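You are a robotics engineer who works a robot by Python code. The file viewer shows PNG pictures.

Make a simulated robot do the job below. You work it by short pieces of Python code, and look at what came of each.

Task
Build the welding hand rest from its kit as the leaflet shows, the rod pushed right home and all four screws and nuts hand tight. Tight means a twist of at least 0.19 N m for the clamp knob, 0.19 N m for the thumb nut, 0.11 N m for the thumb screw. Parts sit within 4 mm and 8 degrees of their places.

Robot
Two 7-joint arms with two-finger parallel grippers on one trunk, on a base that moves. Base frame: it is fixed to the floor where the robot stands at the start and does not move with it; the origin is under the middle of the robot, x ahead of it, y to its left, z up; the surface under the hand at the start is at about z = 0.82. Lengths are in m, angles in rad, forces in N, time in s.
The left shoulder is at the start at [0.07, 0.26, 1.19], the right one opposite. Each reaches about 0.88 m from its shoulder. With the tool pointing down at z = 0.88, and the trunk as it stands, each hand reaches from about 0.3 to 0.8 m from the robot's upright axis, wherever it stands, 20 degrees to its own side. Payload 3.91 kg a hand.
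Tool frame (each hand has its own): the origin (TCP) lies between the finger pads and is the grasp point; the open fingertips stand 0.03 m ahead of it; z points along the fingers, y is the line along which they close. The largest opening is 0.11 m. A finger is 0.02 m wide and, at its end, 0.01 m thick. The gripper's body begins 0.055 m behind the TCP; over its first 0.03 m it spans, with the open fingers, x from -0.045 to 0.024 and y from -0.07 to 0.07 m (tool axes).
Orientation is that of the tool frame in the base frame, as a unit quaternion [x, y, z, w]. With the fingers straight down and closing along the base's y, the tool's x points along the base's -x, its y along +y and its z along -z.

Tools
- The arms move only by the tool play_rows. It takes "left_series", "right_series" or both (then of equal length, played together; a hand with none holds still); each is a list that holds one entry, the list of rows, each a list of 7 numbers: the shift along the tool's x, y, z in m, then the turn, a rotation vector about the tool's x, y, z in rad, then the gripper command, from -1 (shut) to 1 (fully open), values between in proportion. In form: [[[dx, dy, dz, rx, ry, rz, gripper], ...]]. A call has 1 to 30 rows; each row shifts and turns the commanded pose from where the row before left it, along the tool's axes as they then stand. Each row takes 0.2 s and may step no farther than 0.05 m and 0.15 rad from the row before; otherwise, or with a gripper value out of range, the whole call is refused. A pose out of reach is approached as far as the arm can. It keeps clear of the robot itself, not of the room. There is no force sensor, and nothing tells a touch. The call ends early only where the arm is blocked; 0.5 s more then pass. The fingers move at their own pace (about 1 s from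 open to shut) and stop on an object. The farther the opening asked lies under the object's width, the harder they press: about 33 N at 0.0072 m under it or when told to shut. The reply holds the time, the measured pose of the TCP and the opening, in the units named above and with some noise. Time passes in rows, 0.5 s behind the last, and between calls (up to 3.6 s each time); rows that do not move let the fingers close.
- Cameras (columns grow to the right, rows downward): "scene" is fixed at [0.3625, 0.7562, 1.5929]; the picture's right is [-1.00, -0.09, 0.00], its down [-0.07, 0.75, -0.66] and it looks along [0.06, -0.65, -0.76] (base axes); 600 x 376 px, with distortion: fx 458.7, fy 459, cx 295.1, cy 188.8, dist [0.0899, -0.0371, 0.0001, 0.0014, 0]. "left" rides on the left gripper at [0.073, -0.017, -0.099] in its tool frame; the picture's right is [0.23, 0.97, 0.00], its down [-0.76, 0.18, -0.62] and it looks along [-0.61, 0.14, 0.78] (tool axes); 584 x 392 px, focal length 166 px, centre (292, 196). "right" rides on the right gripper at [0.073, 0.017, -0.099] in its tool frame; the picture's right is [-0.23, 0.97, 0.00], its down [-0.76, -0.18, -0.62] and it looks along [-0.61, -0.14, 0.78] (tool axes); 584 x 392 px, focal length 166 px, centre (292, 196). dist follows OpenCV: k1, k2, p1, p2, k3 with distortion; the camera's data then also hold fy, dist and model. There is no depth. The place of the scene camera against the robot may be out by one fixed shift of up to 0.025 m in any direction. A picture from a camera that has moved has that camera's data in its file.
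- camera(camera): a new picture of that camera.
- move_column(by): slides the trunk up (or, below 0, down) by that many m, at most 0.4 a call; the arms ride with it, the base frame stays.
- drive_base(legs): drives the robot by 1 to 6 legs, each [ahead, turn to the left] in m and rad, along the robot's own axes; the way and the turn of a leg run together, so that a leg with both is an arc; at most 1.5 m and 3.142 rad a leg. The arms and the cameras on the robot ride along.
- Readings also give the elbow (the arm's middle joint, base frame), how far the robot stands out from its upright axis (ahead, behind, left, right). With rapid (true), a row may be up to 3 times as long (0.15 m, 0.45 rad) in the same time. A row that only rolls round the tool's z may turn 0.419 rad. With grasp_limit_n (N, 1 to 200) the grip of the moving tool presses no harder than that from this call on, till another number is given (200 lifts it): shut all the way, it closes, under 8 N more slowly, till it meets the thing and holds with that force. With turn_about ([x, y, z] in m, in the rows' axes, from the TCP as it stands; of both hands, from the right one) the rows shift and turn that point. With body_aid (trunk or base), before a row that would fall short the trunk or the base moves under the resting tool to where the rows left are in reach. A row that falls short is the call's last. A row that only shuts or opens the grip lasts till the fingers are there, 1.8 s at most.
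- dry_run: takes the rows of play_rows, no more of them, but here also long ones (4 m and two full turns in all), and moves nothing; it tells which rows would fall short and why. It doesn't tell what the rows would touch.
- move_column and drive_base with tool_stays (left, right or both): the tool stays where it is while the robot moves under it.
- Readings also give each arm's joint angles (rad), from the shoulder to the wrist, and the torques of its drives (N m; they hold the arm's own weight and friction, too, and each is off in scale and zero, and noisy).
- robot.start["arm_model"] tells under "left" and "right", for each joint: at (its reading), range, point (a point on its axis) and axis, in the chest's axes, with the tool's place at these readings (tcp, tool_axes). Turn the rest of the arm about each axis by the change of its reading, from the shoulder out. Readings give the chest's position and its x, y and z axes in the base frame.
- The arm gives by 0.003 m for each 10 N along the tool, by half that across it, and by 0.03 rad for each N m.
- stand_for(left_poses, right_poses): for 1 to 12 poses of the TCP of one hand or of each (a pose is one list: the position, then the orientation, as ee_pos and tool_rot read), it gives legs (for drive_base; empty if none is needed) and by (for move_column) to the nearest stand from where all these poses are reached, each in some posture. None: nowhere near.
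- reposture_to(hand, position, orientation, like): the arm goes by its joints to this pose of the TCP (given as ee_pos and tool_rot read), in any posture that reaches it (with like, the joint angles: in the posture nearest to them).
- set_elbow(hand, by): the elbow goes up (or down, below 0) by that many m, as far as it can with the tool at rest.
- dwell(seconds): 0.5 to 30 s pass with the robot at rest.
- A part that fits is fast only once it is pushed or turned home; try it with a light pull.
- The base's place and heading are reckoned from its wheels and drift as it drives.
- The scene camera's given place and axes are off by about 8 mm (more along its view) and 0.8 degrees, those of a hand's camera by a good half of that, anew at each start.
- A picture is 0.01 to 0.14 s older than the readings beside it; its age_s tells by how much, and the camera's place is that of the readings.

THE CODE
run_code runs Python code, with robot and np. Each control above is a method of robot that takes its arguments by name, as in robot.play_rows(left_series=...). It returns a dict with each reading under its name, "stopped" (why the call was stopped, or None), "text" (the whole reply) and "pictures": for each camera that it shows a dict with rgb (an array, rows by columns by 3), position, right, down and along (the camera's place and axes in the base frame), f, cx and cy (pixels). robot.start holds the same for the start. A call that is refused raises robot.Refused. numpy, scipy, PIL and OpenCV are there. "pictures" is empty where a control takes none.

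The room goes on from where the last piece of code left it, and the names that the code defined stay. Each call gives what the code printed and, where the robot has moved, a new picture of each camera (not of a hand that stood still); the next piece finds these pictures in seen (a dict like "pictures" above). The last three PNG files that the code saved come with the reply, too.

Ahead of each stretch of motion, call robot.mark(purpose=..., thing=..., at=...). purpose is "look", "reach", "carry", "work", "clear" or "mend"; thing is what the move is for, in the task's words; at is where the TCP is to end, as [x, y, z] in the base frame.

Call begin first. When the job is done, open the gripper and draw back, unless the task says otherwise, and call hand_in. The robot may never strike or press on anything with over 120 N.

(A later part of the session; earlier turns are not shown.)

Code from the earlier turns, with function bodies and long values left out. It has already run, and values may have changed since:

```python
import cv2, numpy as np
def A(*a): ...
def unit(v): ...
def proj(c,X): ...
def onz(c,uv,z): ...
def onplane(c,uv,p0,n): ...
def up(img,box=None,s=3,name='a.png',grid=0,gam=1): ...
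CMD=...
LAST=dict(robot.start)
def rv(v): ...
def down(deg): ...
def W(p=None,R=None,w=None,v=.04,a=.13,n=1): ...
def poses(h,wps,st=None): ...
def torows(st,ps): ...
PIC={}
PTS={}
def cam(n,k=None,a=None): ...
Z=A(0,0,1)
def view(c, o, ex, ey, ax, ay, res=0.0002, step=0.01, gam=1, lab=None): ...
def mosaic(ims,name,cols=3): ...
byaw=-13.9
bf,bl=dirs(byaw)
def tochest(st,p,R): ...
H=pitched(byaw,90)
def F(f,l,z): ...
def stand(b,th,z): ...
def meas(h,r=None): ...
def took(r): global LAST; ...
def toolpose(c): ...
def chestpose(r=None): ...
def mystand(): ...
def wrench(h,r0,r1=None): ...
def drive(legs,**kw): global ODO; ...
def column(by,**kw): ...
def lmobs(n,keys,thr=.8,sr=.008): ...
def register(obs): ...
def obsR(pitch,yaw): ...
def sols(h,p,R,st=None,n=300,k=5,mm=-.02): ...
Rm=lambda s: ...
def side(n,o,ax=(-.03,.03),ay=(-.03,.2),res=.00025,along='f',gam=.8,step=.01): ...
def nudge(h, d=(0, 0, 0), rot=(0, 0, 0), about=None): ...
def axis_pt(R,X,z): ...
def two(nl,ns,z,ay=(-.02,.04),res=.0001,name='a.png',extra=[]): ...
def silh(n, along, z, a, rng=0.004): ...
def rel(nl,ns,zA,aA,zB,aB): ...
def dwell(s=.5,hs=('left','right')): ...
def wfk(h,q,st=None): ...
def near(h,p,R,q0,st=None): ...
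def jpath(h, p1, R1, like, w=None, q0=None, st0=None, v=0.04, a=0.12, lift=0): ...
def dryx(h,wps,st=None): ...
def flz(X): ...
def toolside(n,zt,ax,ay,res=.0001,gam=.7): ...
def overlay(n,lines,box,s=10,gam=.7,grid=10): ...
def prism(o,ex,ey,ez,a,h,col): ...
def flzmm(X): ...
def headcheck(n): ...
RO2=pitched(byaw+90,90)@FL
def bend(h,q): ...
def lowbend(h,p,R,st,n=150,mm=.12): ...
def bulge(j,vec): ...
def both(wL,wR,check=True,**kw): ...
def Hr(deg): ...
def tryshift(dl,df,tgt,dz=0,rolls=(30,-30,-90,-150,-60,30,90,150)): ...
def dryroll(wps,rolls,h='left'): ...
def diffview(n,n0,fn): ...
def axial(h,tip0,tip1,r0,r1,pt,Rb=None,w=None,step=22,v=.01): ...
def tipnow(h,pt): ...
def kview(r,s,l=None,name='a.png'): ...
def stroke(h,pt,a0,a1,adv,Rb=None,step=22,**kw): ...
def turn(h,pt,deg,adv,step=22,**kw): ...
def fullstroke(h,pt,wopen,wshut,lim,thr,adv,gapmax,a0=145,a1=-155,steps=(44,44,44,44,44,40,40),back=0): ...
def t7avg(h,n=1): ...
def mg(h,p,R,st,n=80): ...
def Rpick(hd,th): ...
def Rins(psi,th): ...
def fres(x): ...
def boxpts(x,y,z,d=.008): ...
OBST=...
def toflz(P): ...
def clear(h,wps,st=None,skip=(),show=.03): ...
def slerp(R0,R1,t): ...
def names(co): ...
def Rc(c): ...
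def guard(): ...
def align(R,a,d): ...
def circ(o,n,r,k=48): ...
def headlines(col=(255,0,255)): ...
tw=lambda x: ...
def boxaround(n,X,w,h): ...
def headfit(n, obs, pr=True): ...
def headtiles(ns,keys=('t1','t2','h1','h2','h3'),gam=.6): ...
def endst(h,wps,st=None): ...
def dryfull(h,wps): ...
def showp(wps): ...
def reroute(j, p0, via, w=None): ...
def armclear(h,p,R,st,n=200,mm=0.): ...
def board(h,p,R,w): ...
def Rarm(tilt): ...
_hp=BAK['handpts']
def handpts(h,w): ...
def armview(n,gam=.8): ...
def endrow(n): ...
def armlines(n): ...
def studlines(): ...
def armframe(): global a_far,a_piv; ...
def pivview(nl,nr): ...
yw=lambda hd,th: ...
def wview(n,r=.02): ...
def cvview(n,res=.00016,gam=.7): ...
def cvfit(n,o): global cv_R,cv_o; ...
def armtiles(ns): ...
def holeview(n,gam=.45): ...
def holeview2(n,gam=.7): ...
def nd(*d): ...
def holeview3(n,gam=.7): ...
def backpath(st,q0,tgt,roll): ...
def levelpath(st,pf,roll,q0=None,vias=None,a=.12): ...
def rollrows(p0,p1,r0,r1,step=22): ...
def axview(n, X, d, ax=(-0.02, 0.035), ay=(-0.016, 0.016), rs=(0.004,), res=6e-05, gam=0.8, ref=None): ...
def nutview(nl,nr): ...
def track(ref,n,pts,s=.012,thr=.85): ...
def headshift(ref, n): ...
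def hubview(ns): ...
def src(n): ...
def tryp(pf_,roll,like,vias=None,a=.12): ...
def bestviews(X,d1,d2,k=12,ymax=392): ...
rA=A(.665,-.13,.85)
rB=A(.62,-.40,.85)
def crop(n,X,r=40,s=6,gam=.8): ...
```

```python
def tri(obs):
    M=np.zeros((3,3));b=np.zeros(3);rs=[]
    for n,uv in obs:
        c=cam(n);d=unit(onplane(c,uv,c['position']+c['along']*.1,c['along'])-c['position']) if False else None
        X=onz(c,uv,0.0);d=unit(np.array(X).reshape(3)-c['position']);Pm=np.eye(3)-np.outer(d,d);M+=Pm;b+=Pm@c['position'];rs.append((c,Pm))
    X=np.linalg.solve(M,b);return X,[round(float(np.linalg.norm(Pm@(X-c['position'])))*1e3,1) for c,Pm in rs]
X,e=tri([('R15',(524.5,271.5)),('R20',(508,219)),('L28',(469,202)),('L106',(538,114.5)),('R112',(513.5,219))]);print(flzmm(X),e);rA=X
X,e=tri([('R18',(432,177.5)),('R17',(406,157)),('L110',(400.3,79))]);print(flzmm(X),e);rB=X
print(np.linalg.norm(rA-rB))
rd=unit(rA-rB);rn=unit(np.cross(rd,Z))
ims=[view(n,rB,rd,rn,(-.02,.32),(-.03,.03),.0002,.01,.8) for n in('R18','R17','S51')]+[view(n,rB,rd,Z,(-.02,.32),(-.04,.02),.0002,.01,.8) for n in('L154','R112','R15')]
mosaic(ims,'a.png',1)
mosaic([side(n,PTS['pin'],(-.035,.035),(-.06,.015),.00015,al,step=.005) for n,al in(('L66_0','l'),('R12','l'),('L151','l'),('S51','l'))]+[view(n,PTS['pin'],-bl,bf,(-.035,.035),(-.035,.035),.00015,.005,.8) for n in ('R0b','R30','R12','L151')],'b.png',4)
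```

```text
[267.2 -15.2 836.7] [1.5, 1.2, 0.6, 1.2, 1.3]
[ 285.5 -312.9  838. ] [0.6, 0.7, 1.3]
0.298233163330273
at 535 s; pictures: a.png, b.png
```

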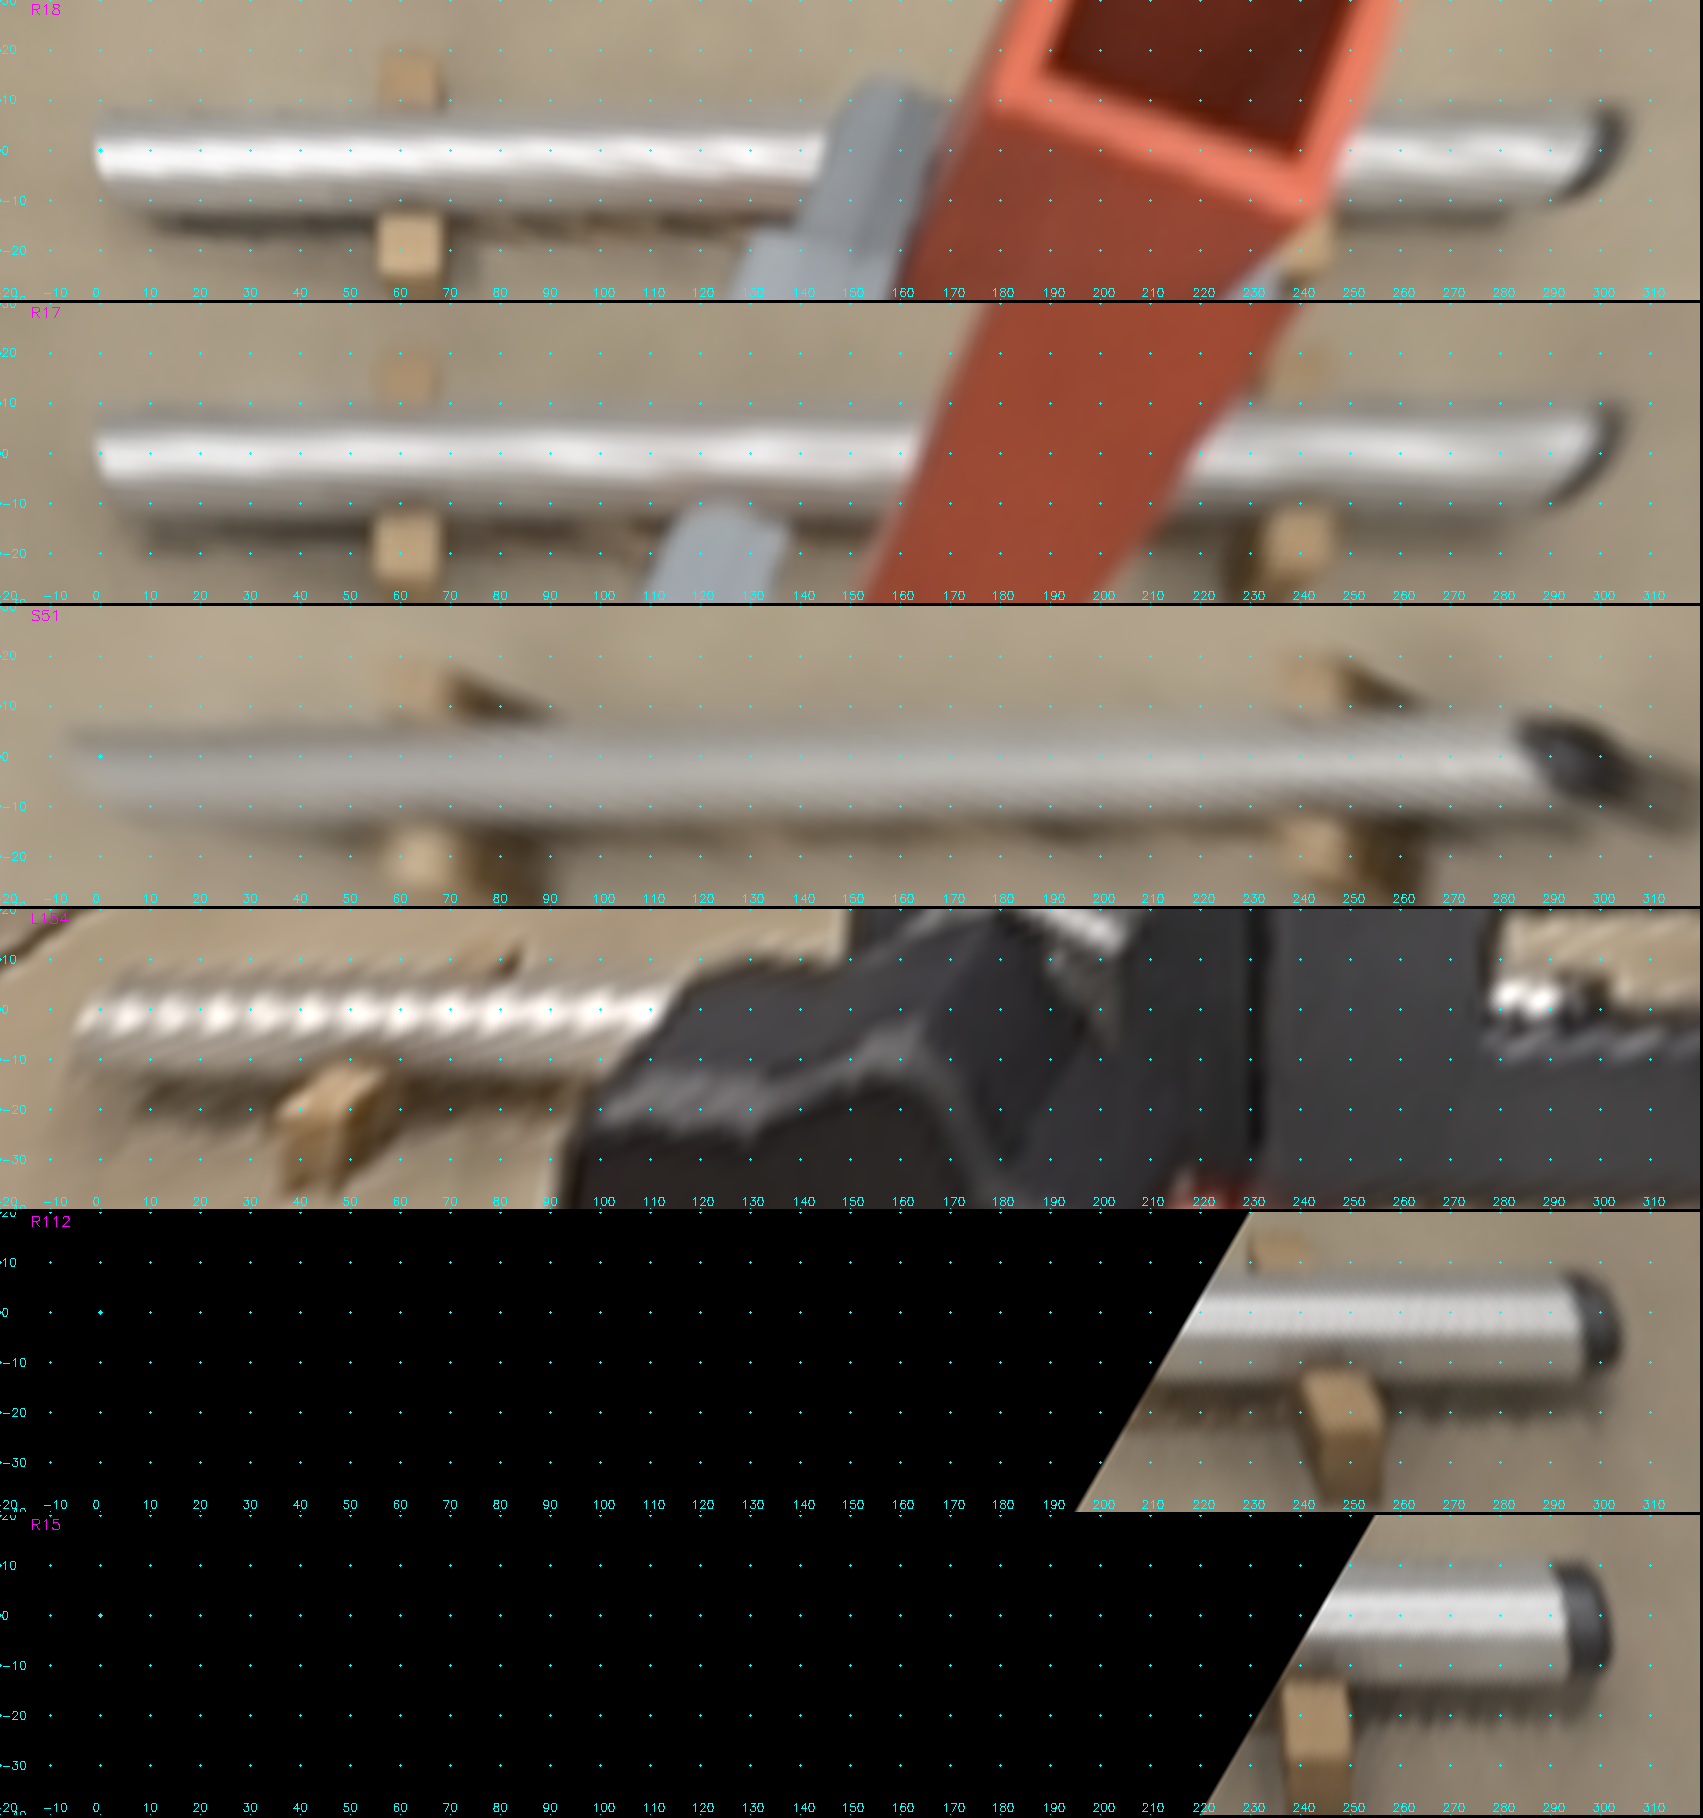

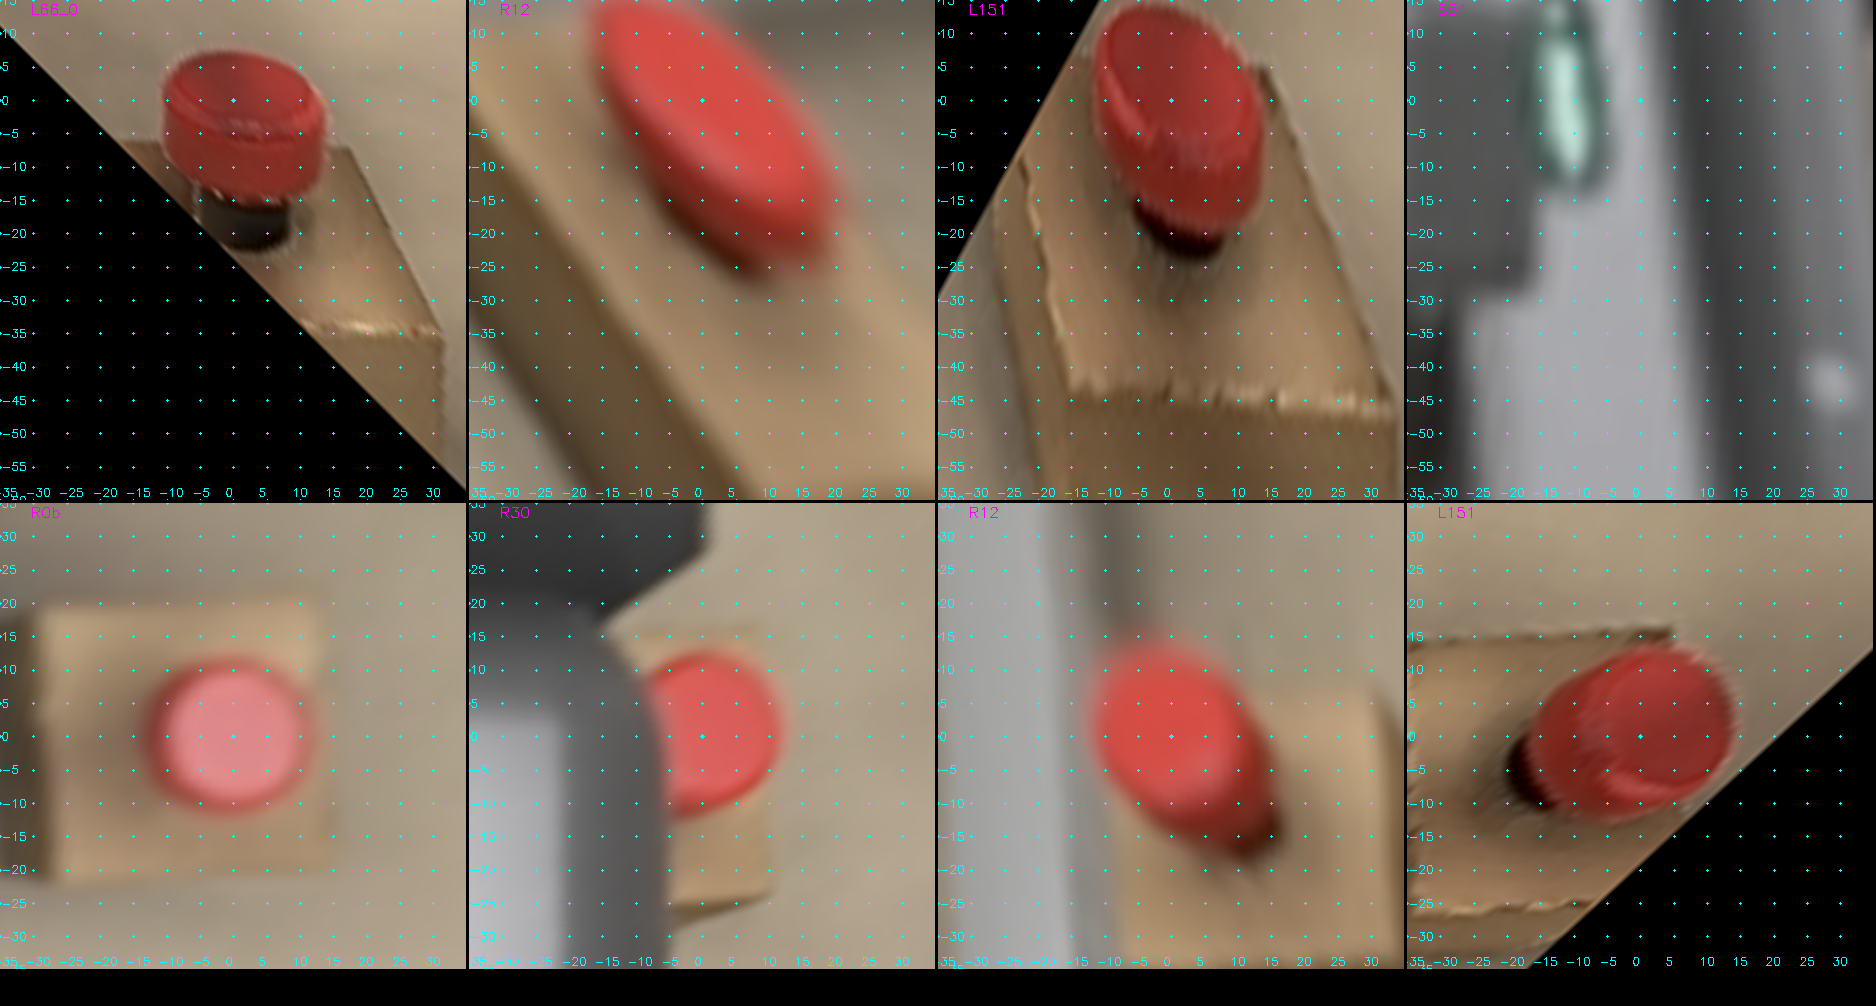

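```python
print({h:np.round(robot.start['arm_model'][h]['range'],2).tolist() for h in CMD});print(np.round(robot.start['arm_model']['left']['point'],3),robot.start['arm_model']['left']['tcp'])
print(mystand(),flzmm(A(mystand()[0],mystand()[1],0)),byaw)
print('right q',LAST['right_joint angles'],'left q',LAST['left_joint angles'])
print({k:LAST[k] for k in LAST if 'stand' in k or 'elbow' in k or 'out' in k})
def B3(R): return np.round(np.array([bf,bl,Z])@R,2).T.tolist()
print('H',B3(H),'Hr(-150)',B3(Hr(-150)),'RO2',B3(RO2),'down(byaw)',B3(down(byaw)))
def Rzx(z,x):
    z=unit(np.array([bf,bl,Z]).T@np.array(z,float));x=np.array([bf,bl,Z]).T@np.array(x,float);x=unit(x-z*(x@z));return np.array([x,np.cross(z,x),z]).T
print('pin insertion by right')
for f_ in(-.10,-.054):
    sols('right',F(f_,.121,1.1),Rzx((1,0,0),(0,0,1)))
print('pin pick by right')
for x in((1,0,0),(0,1,0),(-1,0,0)):
    print(x);sols('right',PTS['pin']+Z*.019,Rzx((0,0,-1),x),k=3)
print('pin pick by left')
for x in((1,0,0),(0,1,0),(0,-1,0)):
    print(x);sols('left',PTS['pin']+Z*.019,Rzx((0,0,-1),x),k=3)
```

```text
{'left': [[-1.15, 2.97], [-0.4, 2.57], [-2.57, 2.57], [0.03, 2.51], [-1.47, 1.47], [-2.01, 2.01], [-3.0, 3.0]], 'right': [[-1.15, 2.97], [-0.4, 2.57], [-2.57, 2.57], [0.03, 2.51], [-1.47, 1.47], [-2.01, 2.01], [-3.0, 3.0]]}
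[[0.07  0.188 0.   ]
 [0.07  0.26  0.   ]
 [0.139 0.321 0.066]
 [0.323 0.441 0.217]
 [0.508 0.297 0.214]
 [0.541 0.327 0.151]
 [0.541 0.327 0.096]] [0.5415, 0.3272, -0.0387]
(np.float64(-0.14157383158413273), np.float64(0.00549054236754192), np.float64(-13.570028724892595), np.float64(1.4241)) [-541.5  -87.7    0. ] -13.9
right q [0.915, 0.567, -1.808, 1.48, 0.262, 0.653, -2.201] left q [-0.117, 0.234, -0.707, 1.969, 0.74, -0.182, -2.519]
{'left_elbow': [-0.0152, 0.3139, 1.0536], 'right_elbow': [0.0764, -0.4975, 1.215], "left joints allow a turn about the tool's z of": [0.524, -5.236], 'stands out': [0.524, 0.284, 0.401, 0.516]}
H [[-0.0, 0.0, -1.0], [0.0, 1.0, 0.0], [1.0, -0.0, -0.0]] Hr(-150) [[0.0, -0.5, 0.87], [-0.0, -0.87, -0.5], [1.0, -0.0, -0.0]] RO2 [[-0.0, 0.0, 1.0], [1.0, -0.0, 0.0], [0.0, 1.0, -0.0]] down(byaw) [[-1.0, 0.0, 0.0], [0.0, 1.0, 0.0], [0.0, 0.0, -1.0]]
pin insertion by right
  none, best -0.14
  none, best -0.13
pin pick by right
(1, 0, 0)
  m 0.05 [ 0.19 -0.08 -0.39  1.54 -0.01 -1.75 -2.73] elbow z 1.06
  m 0.20 [ 1.03  0.22 -1.64  1.38 -1.27 -0.48 -0.46] elbow z 1.23
  m 0.48 [ 1.26  0.15 -2.08  1.45 -0.98 -0.24 -0.26] elbow z 1.29
  m 0.03 [ 1.46 -0.04 -2.54  1.51 -0.6  -0.06  0.  ] elbow z 1.36
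(0, 1, 0)
  m 0.05 [ 0.19 -0.08 -0.38  1.54 -0.01 -1.75  1.98] elbow z 1.06
  m 0.00 [ 0.85  0.21 -1.28  1.32 -1.47 -0.7  -2.17] elbow z 1.18
  m 0.48 [ 1.26  0.15 -2.08  1.45 -0.98 -0.24 -1.83] elbow z 1.29
  m -0.02 [ 1.47 -0.06 -2.59  1.51 -0.56 -0.05 -1.54] elbow z 1.36
(-1, 0, 0)
  m 0.06 [ 0.2  -0.08 -0.41  1.54  0.06 -1.75  0.37] elbow z 1.06
  m 0.01 [ 0.86  0.22 -1.31  1.32 -1.45 -0.68  2.55] elbow z 1.19
  m 0.27 [ 1.09  0.21 -1.76  1.4  -1.2  -0.41  2.73] elbow z 1.25
  m 0.00 [ 1.36  0.08 -2.29  1.48 -0.82 -0.15  3.  ] elbow z 1.32
pin pick by left
(1, 0, 0)
  m 0.06 [ 0.41 -0.34 -0.66  1.06 -0.07 -1.58 -2.34] elbow z 1.11
  m 0.08 [ 0.76 -0.32 -0.91  0.69 -1.21 -1.13 -1.09] elbow z 1.18
  m 0.08 [ 0.84 -0.32 -1.12  0.65 -1.26 -0.91 -0.93] elbow z 1.20
  m -0.02 [ 1.22 -0.42 -2.24  0.85 -0.97  0.08 -0.17] elbow z 1.29
(0, 1, 0)
  m 0.05 [ 0.4  -0.35 -0.67  1.06 -0.01 -1.58 -0.82] elbow z 1.11
  m 0.08 [ 0.78 -0.32 -0.95  0.68 -1.23 -1.08  0.52] elbow z 1.19
  m 0.08 [ 0.78 -0.32 -0.97  0.68 -1.23 -1.06  0.54] elbow z 1.19
  m -0.02 [ 1.22 -0.42 -2.24  0.85 -0.97  0.08  1.4 ] elbow z 1.29
(0, -1, 0)
  m 0.05 [ 0.4  -0.35 -0.69  1.06  0.08 -1.58  2.24] elbow z 1.11
  m 0.08 [ 0.77 -0.32 -0.93  0.68 -1.22 -1.1  -2.64] elbow z 1.18
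  m 0.08 [ 0.8  -0.32 -1.02  0.67 -1.24 -1.02 -2.57] elbow z 1.19
  m -0.02 [ 1.22 -0.42 -2.23  0.85 -0.98  0.07 -1.75] elbow z 1.29
at 535 s; pictures: none, as the robot has not moved
```

```python
import time
def stand(f_,l_,hd,z): X=F(f_,l_,0);return (X[0],X[1],byaw+hd,z)
s_,c_=lambda d:np.sin(np.radians(d)),lambda d:np.cos(np.radians(d))
rA=rA-Z*.001;rB=rB-Z*.002
def rodpt(s): return rA+rd*.003-rd*s
def gp(X,R,z=.02): return X-R[:,2]*z
PS={}
R_=Rzx((0,0,-1),(0,1,0));PS['Rpick110']=('right',gp(rodpt(.11),R_),R_);PS['Rpick170']=('right',gp(rodpt(.17),R_),R_)
R_=Rzx((s_(10),s_(25),-1),(0,1,0));PS['Rpick170sl']=('right',gp(rodpt(.17),R_),R_)
R_=Rzx((s_(10),-s_(20),-1),(0,1,0));PS['Rpick110slN']=('right',gp(rodpt(.11),R_),R_)
for a in(0,30,45):
    R_=Rzx((c_(a),-s_(a),0),(0,-1,0));PS['Lins lev%d'%a]=('left',gp(F(0,.26,1.083),R_),R_)
    R_=Rzx((0,-s_(a),-c_(a)),(0,-1,0));PS['Lins top%d'%a]=('left',gp(F(0,.26,1.083),R_),R_)
R_=Rzx((0,-1,0),(0,0,1));PS['tip coax']=('left',F(0,.465,1.08),R_)
R_=Rzx((s_(35),-c_(35),0),(0,0,1));PS['tip 35']=('left',gp(F(0,.445,1.08),R_),R_)
R_=Rzx((0,0,-1),(1,0,0));PS['screw']=('left',F(0,.171,1.145),R_);PS['TSpick']=('left',PTS['TS']+Z*.02,R_);PS['tippick']=('left',PTS['tip']+Z*.02,R_)
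R_=Rzx((0,1,0),(0,0,1));PS['stop l']=('right',F(0,-.045,1.1),R_)
R_=Rzx((1,1,0),(0,0,1));PS['stop 45']=('right',F(-.02,-.04,1.1),R_)
t0=time.time()
print(' '*28,' | '.join(PS))
for st in[(-.54,-.088,0,1.425),(-.40,-.088,0,1.425),(-.40,-.088,0,1.3),(-.40,-.088,0,1.2),(-.40,-.06,14,1.425),(-.40,-.06,14,1.3),(-.44,-.06,14,1.25),(-.35,-.06,14,1.38)]:
    print(st,' '.join('%6.2f'%max(-9,mg(h,p,R,stand(*st),60)) for k,(h,p,R) in PS.items()))
print(time.time()-t0)
```

```text
Rpick110 | Rpick170 | Rpick170sl | Rpick110slN | Lins lev0 | Lins top0 | Lins lev30 | Lins top30 | Lins lev45 | Lins top45 | tip coax | tip 35 | screw | TSpick | tippick | stop l | stop 45
(-0.54, -0.088, 0, 1.425)  -9.00  -9.00  -9.00  -9.00   0.50   0.28   0.76   0.50   0.85   0.50  -9.00   0.40   0.28   0.55   0.58   0.79   0.61
(-0.4, -0.088, 0, 1.425)  -9.00  -9.00  -9.00  -9.00   0.28   0.23   0.51   0.49   0.55   0.48  -0.06   0.70   0.21   0.75   0.54   0.71   0.13
(-0.4, -0.088, 0, 1.3)  -9.00   0.19   0.49  -9.00  -0.12   0.21   0.15   0.38   0.31   0.48   0.14   0.28   0.17   0.41   0.16   0.43  -0.01
(-0.4, -0.088, 0, 1.2)   0.14   0.21   0.61   0.13  -0.35   0.23  -0.03   0.31   0.14   0.41   0.18   0.68   0.27   0.14  -0.08   0.29  -0.05
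(-0.4, -0.06, 14, 1.425)   0.08   0.25   0.45   0.05   0.15   0.38   0.55   0.58   0.69   0.57  -0.08   0.83   0.38   0.63   0.49   0.52  -0.06
(-0.4, -0.06, 14, 1.3)   0.38   0.36   0.67   0.34   0.03   0.22   0.21   0.54   0.38   0.62   0.20   0.98   0.43   0.42   0.22   0.21  -0.06
(-0.44, -0.06, 14, 1.25)   0.31   0.31   0.66   0.33   0.01   0.22   0.21   0.51   0.38   0.63   0.18   0.99   0.43   0.31   0.25   0.23  -0.10
(-0.35, -0.06, 14, 1.38)   0.49   0.51   0.62   0.40   0.17   0.20   0.33   0.42   0.46   0.53   0.20   0.90   0.24   0.58   0.37   0.28  -0.32
6.66580057144165
at 535 s; pictures: none, as the robot has not moved
```

```python
ims=[view(n,F(0,0,.82),-bl,bf,(-.5,.6),(-.3,.5),.0012,.1,.8) for n in('S51','L151')]
mosaic(ims,'a.png',2)
mosaic([cv2.resize(cam(n)['rgb'],None,fx=1.5,fy=1.5) for n in('S51','R113','R0b','L151')],'b.png',2)
print({k:(X.min(0).round(3).tolist(),X.max(0).round(3).tolist(),len(X)) for k,X in handpts('left',.03).items()})
```

```text
{'finger': ([-0.01, -0.03, -0.055], [0.01, 0.03, 0.03], 908), 'body': ([-0.05, -0.07, -0.12], [0.04, 0.07, -0.055], 1276), 'cam': ([0.05, -0.041, -0.13], [0.1, 0.009, -0.085], 268), 'wrist': ([-0.048, -0.048, -0.24], [0.048, 0.048, -0.12], 312)}
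at 535 s; pictures: a.png, b.png
```

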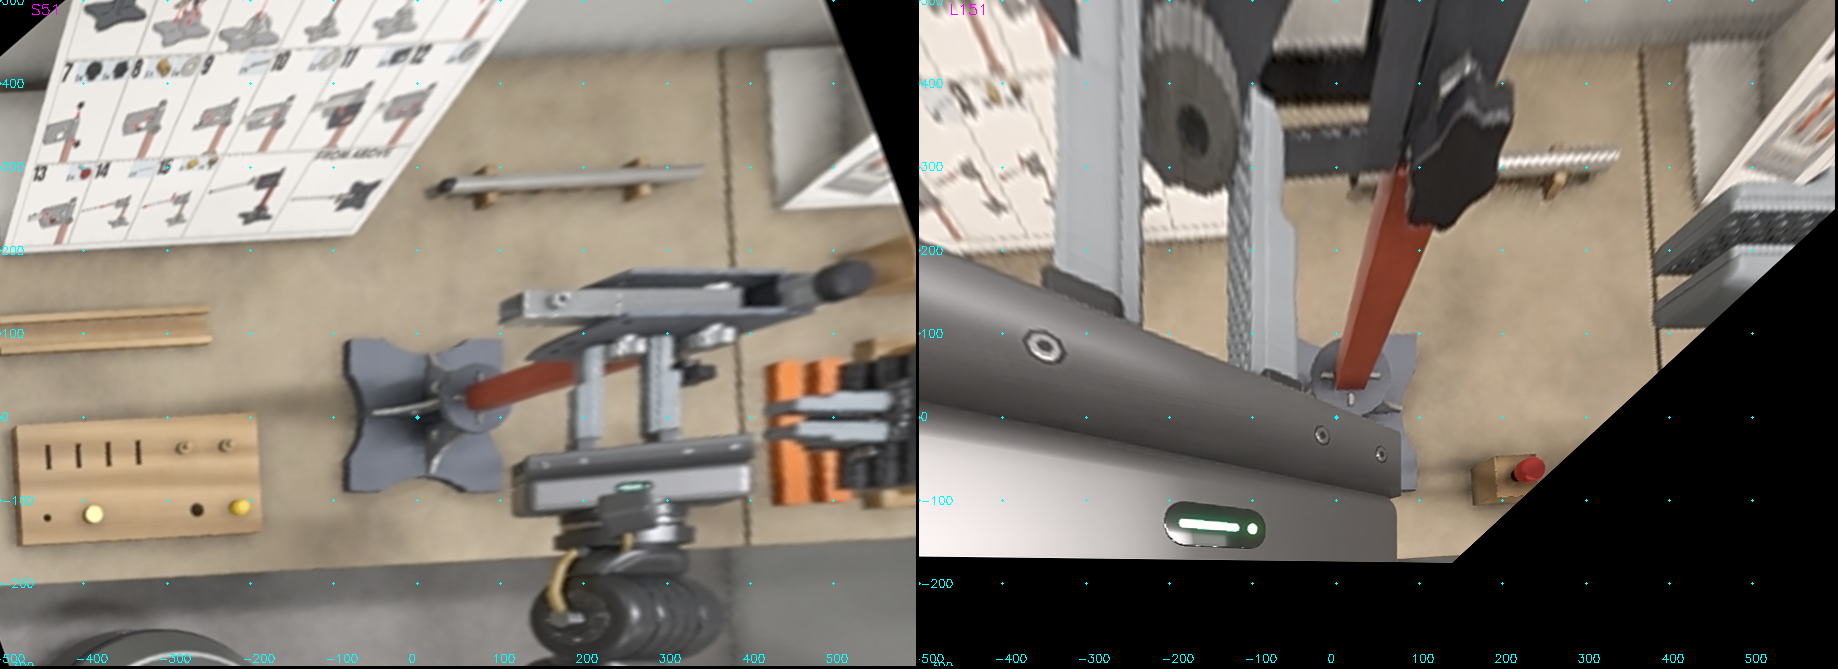

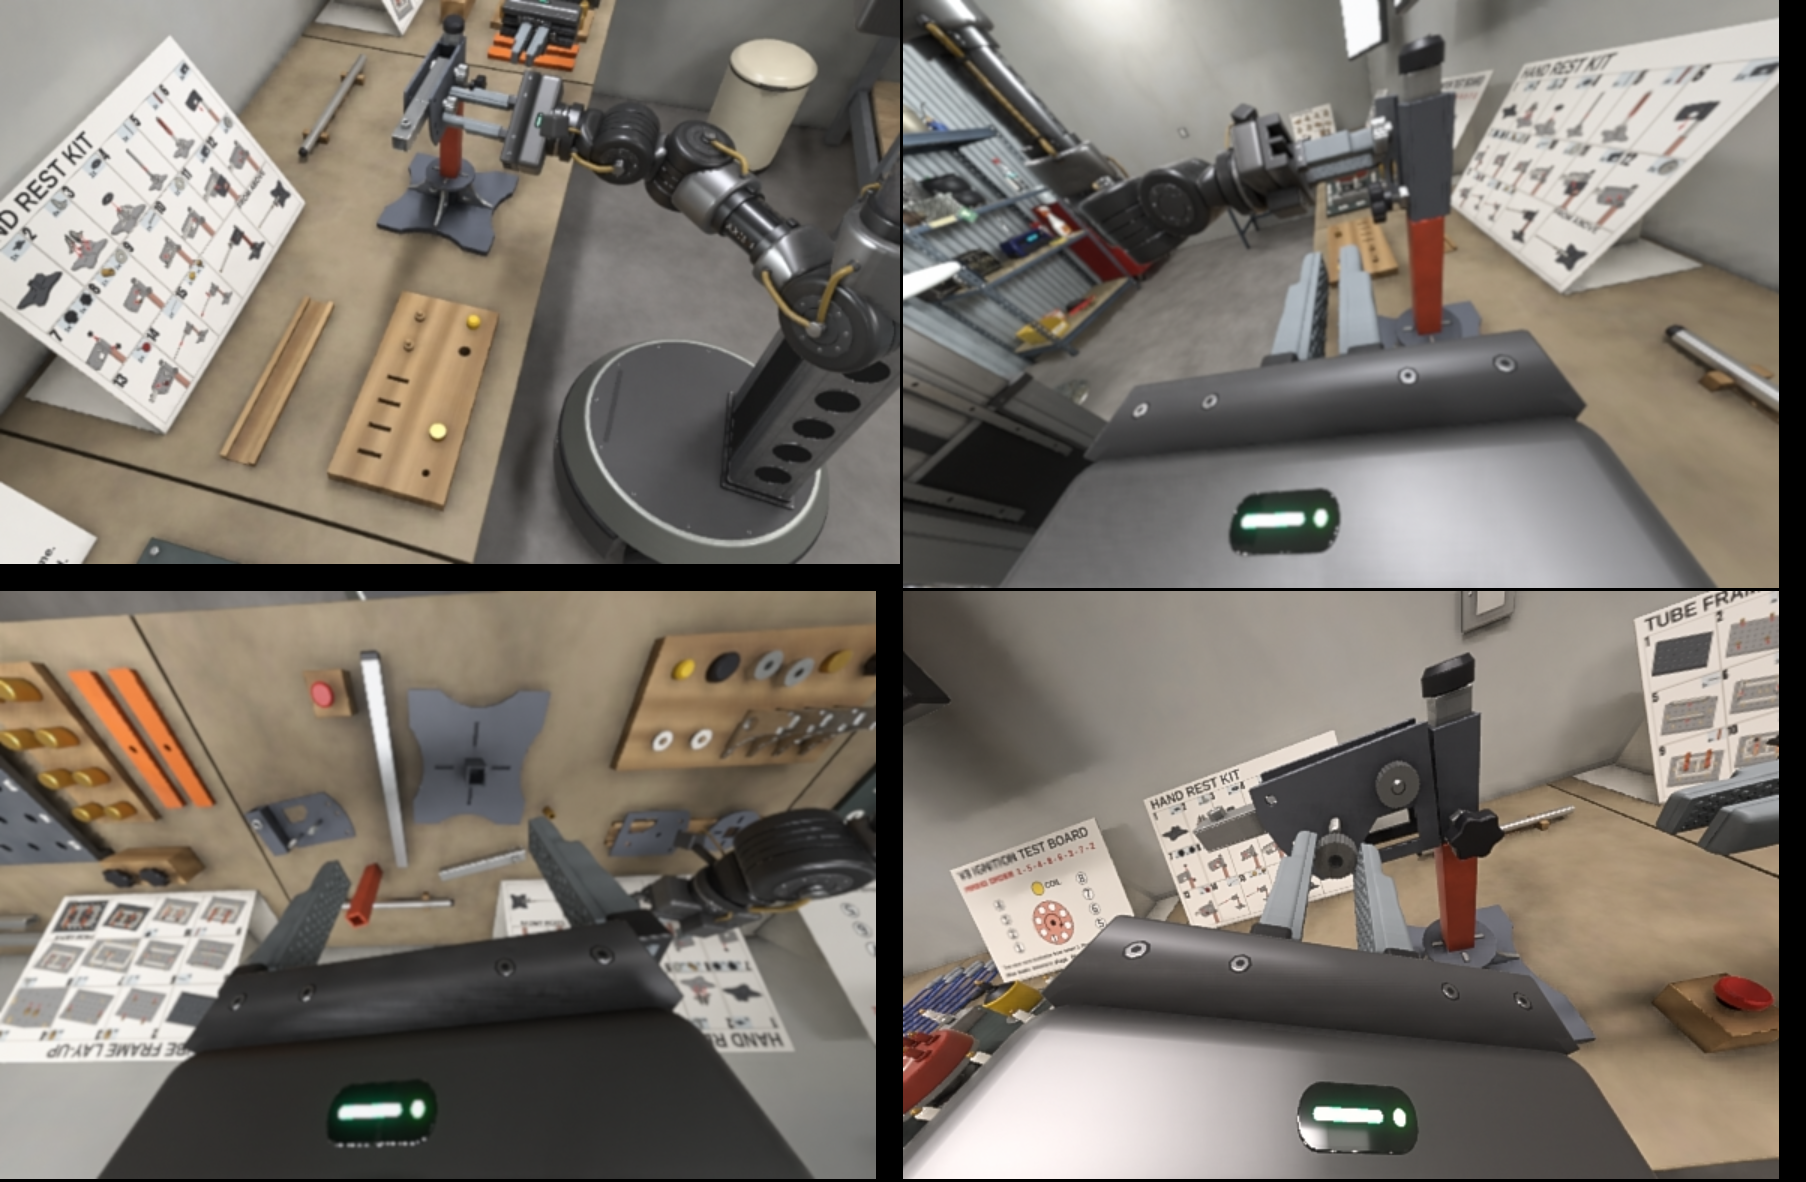

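```python
guard()
OBST['nut2']=((-.033,-.016),(.073,.099),(1.058,1.084));OBST['block']=((-.108,-.062),(-.206,-.160),(.8,.857))
PIN=PTS['pin']-bl*.001+bf*.0005
Rp=Rzx((0,0,-1),(c_(15),-s_(15),0));pp=PIN+Z*.0195;hvp=pp+Z*.028
b0=[W(w=.034,n=1),W(CMD['left']['p']-bf*.03,CMD['left']['R'],v=.015)]
e0=endst('left',b0)
j0,q2=jpath('left',hvp,Rp,[.41,-.3,-.66,1.1,0,-1.58,-2.1],w=.04,st0=e0);print(np.round(q2,2));showp(j0)
clear('left',b0[1:]+j0,show=.06);dryfull('left',b0+j0+[W(pp,Rp)])
Rk=Rzx((0,0,-1),(s_(11),c_(11),0));pk=F(.04,-.35,1.0);sols('right',pk,Rk)
jr,q3=jpath('right',pk,Rk,[1.26,.3,-2.,1.2,-.9,-.3,-1.83],w=.04);print(np.round(q3,2));showp(jr);dryfull('right',jr)
```

```text
[ 0.41 -0.35 -0.61  1.14 -0.28 -1.67 -2.44]
[ -69   62 1048] [ -55   34 1024] [ -44    9 1003] [-37 -14 985] [-32 -38 967] [-29 -60 951] [-28 -80 938] [ -30 -100  926] [ -34 -117  917] [ -39 -134  911] [ -46 -147  907] [ -53 -158  905] [ -61 -168  906] [ -69 -175  910] [ -77 -181  916] [ -84 -184  924]
18 rows; {'finger-plate': (30, 4), 'finger-post': (0, 4), 'finger-knob': (0, 3), 'finger-stud1': (14, 2), 'finger-stud2': (7, 0), 'finger-arm': (29, 2), 'finger-cover': (5, 3), 'finger-nut1': (7, 2), 'finger-nut2': (7, 0), 'body-knob': (25, 6), 'cam-nut2': (22, 6), 'finger-disc': (24, 7), 'body-post': (34, 10), 'body-cover': (58, 6), 'cam-knob': (0, 7), 'cam-stud1': (20, 6), 'cam-stud2': (29, 6), 'cam-cover': (4, 8), 'cam-nut1': (18, 6), 'cam-post': (0, 9), 'cam-arm': (34, 7), 'cam-plate': (23, 9), 'wrist-knob': (34, 9), 'body-disc': (51, 10), 'finger-foot': (43, 11), 'wrist-post': (60, 9), 'finger-table': (48, 13), 'finger-block': (16, 14)}
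  dry 20 left hand would fall short: row 12, 13, 14, 15, 16, 17, 18, 19, 20 (row 12: the arm would meet the other arm; short by 0.011 m and 0.07 rad; the last pose is in reach with the trunk moved by -0.15 m; with body_aid the robot looks for a place from which the rows are in reach)
  m 0.07 [ 0.5   0.01  0.    1.43  0.02 -1.94  1.75] elbow z 1.11
  m 0.05 [ 0.53  0.09 -0.24  1.4   0.54 -1.96  1.42] elbow z 1.11
  m 0.03 [ 1.2   0.48 -1.4   1.18 -1.44 -0.3  -2.29] elbow z 1.30
  m 0.37 [ 1.46  0.45 -1.99  1.29 -1.09  0.03 -2.07] elbow z 1.37
  m 0.45 [ 1.51  0.43 -2.1   1.31 -1.02  0.08 -2.02] elbow z 1.39
  m -0.01 [ 1.68  0.29 -2.57  1.39 -0.62  0.26 -1.77] elbow z 1.44
[ 1.47  0.45 -2.    1.29 -1.09  0.03 -2.07]
[ -66 -113 1028] [ -59 -117 1014] [ -52 -123 1001] [ -44 -133  988] [ -36 -146  977] [ -28 -161  969] [ -20 -179  963] [ -11 -199  959] [  -2 -221  958] [   7 -245  960] [  16 -270  965] [  24 -297  974] [  33 -324  986] [  40 -350 1000]
  dry 14 every row is in reach
at 535 s; pictures: scene
```

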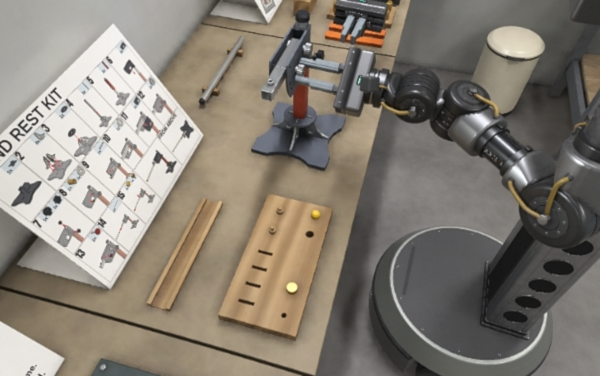

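```python
jl=reroute(j0,e0['p'],[(.25,F(-.105,.0,1.03)),(.5,F(-.112,-.08,.975)),(.75,F(-.102,-.15,.942))])
showp(jl);clear('left',b0[1:]+jl,show=.06)
jr2=reroute(jr,CMD['right']['p'],[(.3,F(-.05,-.19,1.02)),(.65,F(0,-.285,1.0))]);showp(jr2)
clear('right',jr2,show=.06)
def dryboth(wL,wR):
    PL=poses('left',wL);PR=poses('right',wR);n=max(len(PL),len(PR));PL+=[PL[-1]]*(n-len(PL));PR+=[PR[-1]]*(n-len(PR))
    idx=np.unique(np.round(np.linspace(0,n-1,min(n,30))).astype(int))
    t=robot.dry_run(left_series=[torows(CMD['left'],[PL[i] for i in idx])],right_series=[torows(CMD['right'],[PR[i] for i in idx])])['text'];print('  dry',n,t[:400]);return 'every row' in t
def pairdist(PL,PR,wl=.04,wr=.04,extra=None):
    from scipy.spatial import cKDTree
    out=[]
    for (pl,Rl,gl),(pr,Rr,gr) in zip(PL,PR):
        Xl=np.vstack(list(_hp('left',(gl+1)*.055).values()))@Rl.T+pl;Xr=np.vstack(list(_hp('right',(gr+1)*.055).values()))@Rr.T+pr
        out.append(round(float(cKDTree(Xl).query(Xr)[0].min()*1e3)))
    return out
wL=[W(w=.034,n=3)]+b0[1:]+jl
PL=poses('left',wL);PR=poses('right',jr2);PR+=[PR[-1]]*(len(PL)-len(PR));print(pairdist(PL,PR))
dryboth(wL+[W(pp,Rp)],jr2)
```

```text
[ -91   65 1062] [ -97   43 1052] [-102   21 1041] [-105    0 1030] [-108  -21 1017] [-111  -41 1002] [-112  -61  987] [-112  -80  975] [-110  -99  965] [-108 -118  956] [-105 -136  948] [-102 -150  942] [ -99 -161  936] [ -94 -171  931] [ -89 -179  927] [ -84 -184  924]
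18 rows; {'finger-plate': (53, 0), 'finger-post': (49, 3), 'finger-knob': (21, 3), 'finger-stud1': (27, 2), 'finger-stud2': (7, 0), 'finger-arm': (31, 0), 'finger-cover': (23, 0), 'finger-nut1': (18, 0), 'finger-nut2': (7, 0), 'cam-knob': (27, 11), 'cam-nut1': (60, 9), 'cam-post': (48, 11), 'finger-block': (37, 17)}
[ -70 -131 1038] [ -64 -149 1032] [ -58 -167 1026] [ -51 -186 1021] [ -44 -206 1016] [ -34 -226 1010] [ -22 -247 1005] [ -11 -266 1002] [  -1 -283 1000] [   8 -299 1000] [  17 -313 1000] [  25 -327 1000] [  33 -339 1000] [  40 -350 1000]
14 rows; {}
[110, 130, 150, 174, 202, 212, 224, 233, 230, 228, 226, 220, 204, 187, 167, 147, 128, 112, 93, 75, 60]
  dry 22 left hand would fall short: row 17 (row 17: the arm would meet the robot's body; short by 0.006 m and 0.035 rad; the last pose is in reach with the trunk moved by -0.15 m; with body_aid the robot looks for a place from which the rows are in reach)
at 535 s; pictures: scene
```

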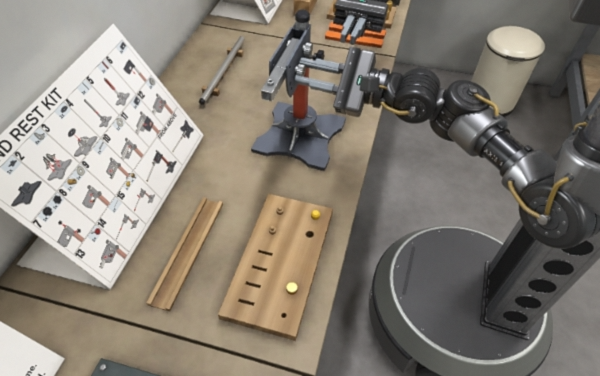

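```python
pk=F(.06,-.37,1.0)
jr,q3=jpath('right',pk,Rk,[1.46,.45,-2.,1.2,-1.1,0,-2.05],w=.04)
jr2=reroute(jr,CMD['right']['p'],[(.3,F(-.045,-.195,1.02)),(.65,F(.01,-.295,1.0))])
for vias in ([(.25,F(-.105,.0,1.03)),(.5,F(-.108,-.07,.968)),(.75,F(-.09,-.14,.932))],[(.25,F(-.105,.01,1.025)),(.5,F(-.105,-.06,.96)),(.75,F(-.088,-.13,.928))]):
    jl=reroute(j0,e0['p'],vias);clear('left',b0[1:]+jl,show=.05)
    wL=[W(w=.034,n=3)]+b0[1:]+jl
    PL=poses('left',wL);PR=poses('right',jr2);PR+=[PR[-1]]*(len(PL)-len(PR));print(pairdist(PL,PR)[-3:])
    if dryboth(wL+[W(pp,Rp),W(pp+Z*.05,Rp)],jr2):break
```

```text
18 rows; {'finger-stud1': (28, 2), 'finger-stud2': (7, 0), 'finger-arm': (31, 0), 'finger-cover': (23, 0), 'finger-nut1': (18, 0), 'finger-nut2': (7, 0), 'finger-post': (49, 3), 'finger-knob': (22, 3), 'cam-knob': (12, 11), 'cam-nut1': (50, 10), 'cam-post': (35, 11), 'body-knob': (46, 13), 'finger-block': (36, 16)}
[121, 103, 85]
  dry 24 left hand would fall short: row 17 (row 17: the arm would meet the robot's body; short by 0.006 m and 0.035 rad; the last pose is in reach with the trunk moved by -0.1 m; with body_aid the robot looks for a place from which the rows are in reach)
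18 rows; {'finger-stud1': (28, 0), 'finger-stud2': (7, 0), 'finger-arm': (31, 0), 'finger-cover': (23, 0), 'finger-nut1': (18, 0), 'finger-nut2': (7, 0), 'finger-knob': (23, 3), 'cam-knob': (2, 11), 'cam-post': (30, 12), 'cam-cover': (45, 11), 'cam-nut1': (45, 10), 'body-knob': (38, 13), 'finger-block': (36, 16)}
[125, 105, 85]
  dry 24 left hand would fall short: row 18 (row 18: the arm would meet the robot's body; short by 0.008 m and 0.052 rad; the last pose is in reach with the trunk moved by -0.1 m; with body_aid the robot looks for a place from which the rows are in reach)
at 535 s; pictures: scene
```

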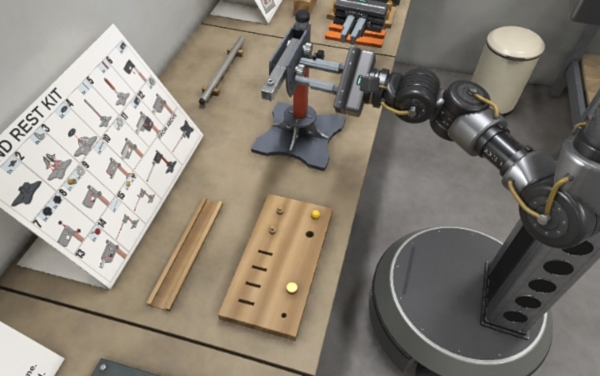

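```python
def lean(j,deg,a=.45,b=1.):
    n=len(j);out=[]
    for i,k in enumerate(j):
        s=(i+1)/n;w_=np.sin(np.pi*np.clip((s-a)/(b-a),0,1))
        out.append(dict(k,R=rv(-bf*np.radians(deg)*w_)@k['R'],a=.149,v=.049))
    return out
print(B3(rv(-bf*np.radians(10))@Rp))
vias=[(.25,F(-.105,.0,1.03)),(.5,F(-.112,-.08,.975)),(.75,F(-.102,-.15,.942))]
for yaw in (15,45):
  Rp=Rzx((0,0,-1),(c_(yaw),-s_(yaw),0))
  j0,q2=jpath('left',hvp,Rp,[.41,-.3,-.66,1.1,0,-1.58,-2.1],w=.04,st0=e0,a=.11)
  for deg in (6,12):
    jl=lean(reroute(j0,e0['p'],vias),deg,.3);print(yaw,deg,np.round(q2,2));clear('left',b0[1:]+jl,show=.03)
    wL=[W(w=.034,n=3)]+b0[1:]+jl
    dryboth(wL+[W(pp,Rp),W(pp+Z*.05,Rp)],jr2)
```

```text
[[0.97, -0.25, 0.04], [-0.26, -0.95, 0.17], [-0.0, -0.17, -0.98]]
15 6 [ 0.41 -0.35 -0.61  1.14 -0.28 -1.67 -2.44]
19 rows; {'finger-stud1': (27, 2), 'finger-stud2': (7, 0), 'finger-cover': (23, 0), 'finger-nut1': (18, 0), 'finger-nut2': (7, 0), 'finger-knob': (21, 3), 'cam-knob': (22, 12)}
  dry 25 left hand would fall short: row 19 (row 19: the arm would meet the robot's body; short by 0.011 m and 0.122 rad; the last pose is in reach with the trunk moved by -0.1 m; with body_aid the robot looks for a place from which the rows are in reach)
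15 12 [ 0.41 -0.35 -0.61  1.14 -0.28 -1.67 -2.44]
19 rows; {'finger-stud1': (27, 2), 'finger-stud2': (7, 0), 'finger-cover': (23, 0), 'finger-nut1': (18, 0), 'finger-nut2': (7, 0), 'finger-knob': (21, 3), 'cam-knob': (15, 12)}
  dry 25 every row is in reach
45 6 [ 0.43 -0.35 -0.55  1.1  -0.53 -1.67 -2.76]
21 rows; {'finger-stud1': (27, 2), 'finger-stud2': (7, 0), 'finger-cover': (23, 0), 'finger-nut1': (18, 0), 'finger-nut2': (7, 0), 'finger-knob': (22, 3), 'cam-knob': (23, 12)}
  dry 27 left hand would fall short: row 24 (row 24: the arm would meet the robot's body; short by 0.003 m and 0.052 rad; the last pose is in reach with the trunk moved by -0.1 m; with body_aid the robot looks for a place from which the rows are in reach)
45 12 [ 0.43 -0.35 -0.55  1.1  -0.53 -1.67 -2.76]
21 rows; {'finger-stud1': (27, 2), 'finger-stud2': (7, 0), 'finger-cover': (23, 0), 'finger-nut1': (18, 0), 'finger-nut2': (7, 0), 'finger-knob': (22, 3), 'cam-knob': (14, 12)}
  dry 27 left hand would fall short: row 25 (row 25: the arm would meet the robot's body; short by 0.01 m and 0.0 rad; the last pose is in reach with the trunk moved by -0.1 m; with body_aid the robot looks for a place from which the rows are in reach)
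at 535 s; pictures: scene
```

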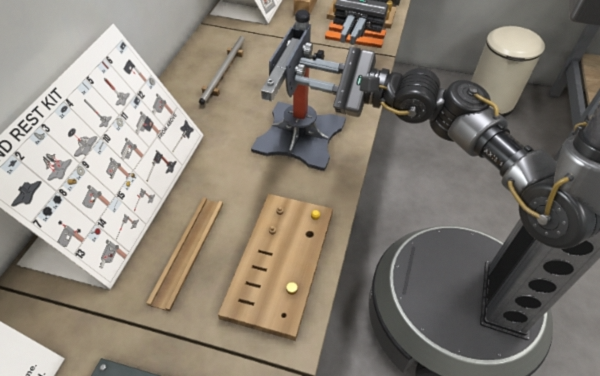

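```python
def follow(h,wps,q0=None,st0=None,stn=None):
    q=np.array(LAST[h+'_joint angles'] if q0 is None else q0);out=[]
    for p,R,g in poses(h,wps,st0):
        q,e=near(h,p,R,q);out.append(q)
    return np.array(out)
Rp=Rzx((0,0,-1),(c_(15),-s_(15),0))
j0,q2=jpath('left',hvp,Rp,[.41,-.3,-.66,1.1,0,-1.58,-2.1],w=.04,st0=e0,a=.11)
vias=[(.25,F(-.105,.0,1.03)),(.5,F(-.118,-.08,.975)),(.75,F(-.108,-.15,.942))]
HOLE=F(-.0155,.1212,1.1006)
for deg in (12,15):
    jl=lean(reroute(j0,e0['p'],vias),deg,.3);clear('left',b0[1:]+jl,show=.03)
    wL=[W(w=.034,n=3)]+b0[1:]+jl
    dryboth(wL+[W(pp,Rp),W(pp+Z*.05,Rp)],jr2)
    upp=dict(p=pp+Z*.05,R=Rp,g=-.8)
    tgp=HOLE-bf*(.073+.012)
    jb0,q4=jpath('left',tgp,Hr(140),[-.1,.25,-.7,2.05,.7,-.15,-2.5],q0=q2,st0=upp,a=.11)
    jb=lean(reroute(jb0,upp['p'],[(.25,F(-.112,-.14,.955)),(.5,F(-.125,-.055,.99)),(.75,F(-.118,.045,1.05))]),deg,0,.7)
    dryboth(wL+[W(pp,Rp),W(pp+Z*.05,Rp)]+jb,jr2)
for th in(10,15,20):
    R_=Rzx((0,-s_(th),-c_(th)),(0,1,0));print(th);sols('left',gp(PIN-Z*.003,R_,.022),R_,k=3)
```

```text
19 rows; {'finger-stud1': (26, 2), 'finger-stud2': (7, 0), 'finger-cover': (23, 0), 'finger-nut1': (18, 0), 'finger-nut2': (7, 0), 'finger-knob': (20, 3), 'cam-knob': (19, 12)}
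  dry 25 every row is in reach
  dry 43 left hand would fall short: row 16 (row 16: the arm would meet the robot's body; short by 0.011 m and 0.052 rad; another posture of the arm reaches the last pose; with body_aid the robot looks for a place from which the rows are in reach)
21 rows; {'finger-stud1': (26, 2), 'finger-stud2': (7, 0), 'finger-cover': (23, 0), 'finger-nut1': (18, 0), 'finger-nut2': (7, 0), 'finger-knob': (20, 3), 'cam-knob': (17, 12)}
  dry 27 left hand would fall short: row 25 (row 25: the arm would meet the robot's body; short by 0.014 m and 0.0 rad; the last pose is in reach with the trunk moved by -0.1 m; with body_aid the robot looks for a place from which the rows are in reach)
  dry 46 every row is in reach
10
  m 0.06 [ 0.32 -0.34 -0.49  1.17 -0.16 -1.52 -0.85] elbow z 1.10
  m 0.23 [ 0.88 -0.17 -1.32  0.9  -1.19 -0.63  0.79] elbow z 1.20
  m 0.23 [ 0.92 -0.17 -1.41  0.91 -1.17 -0.55  0.85] elbow z 1.20
  m -0.00 [ 1.38 -0.39 -2.57  1.14 -0.47  0.15  1.73] elbow z 1.33
15
  m 0.05 [ 0.28 -0.36 -0.38  1.2  -0.27 -1.48 -0.85] elbow z 1.09
  m 0.30 [ 0.89 -0.11 -1.39  1.   -1.11 -0.52  0.82] elbow z 1.19
  m 0.30 [ 0.92 -0.1  -1.45  1.01 -1.09 -0.48  0.86] elbow z 1.20
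  m -0.02 [ 1.39 -0.34 -2.58  1.19 -0.36  0.1   1.73] elbow z 1.34
20
  m 0.04 [ 0.26 -0.37 -0.26  1.21 -0.46 -1.44 -0.78] elbow z 1.09
  m 0.36 [ 0.89 -0.04 -1.44  1.08 -1.02 -0.44  0.82] elbow z 1.19
  m 0.36 [ 0.91 -0.04 -1.48  1.09 -1.   -0.41  0.85] elbow z 1.20
  m -0.00 [ 1.38 -0.28 -2.57  1.23 -0.27  0.06  1.68] elbow z 1.33
at 535 s; pictures: scene
```

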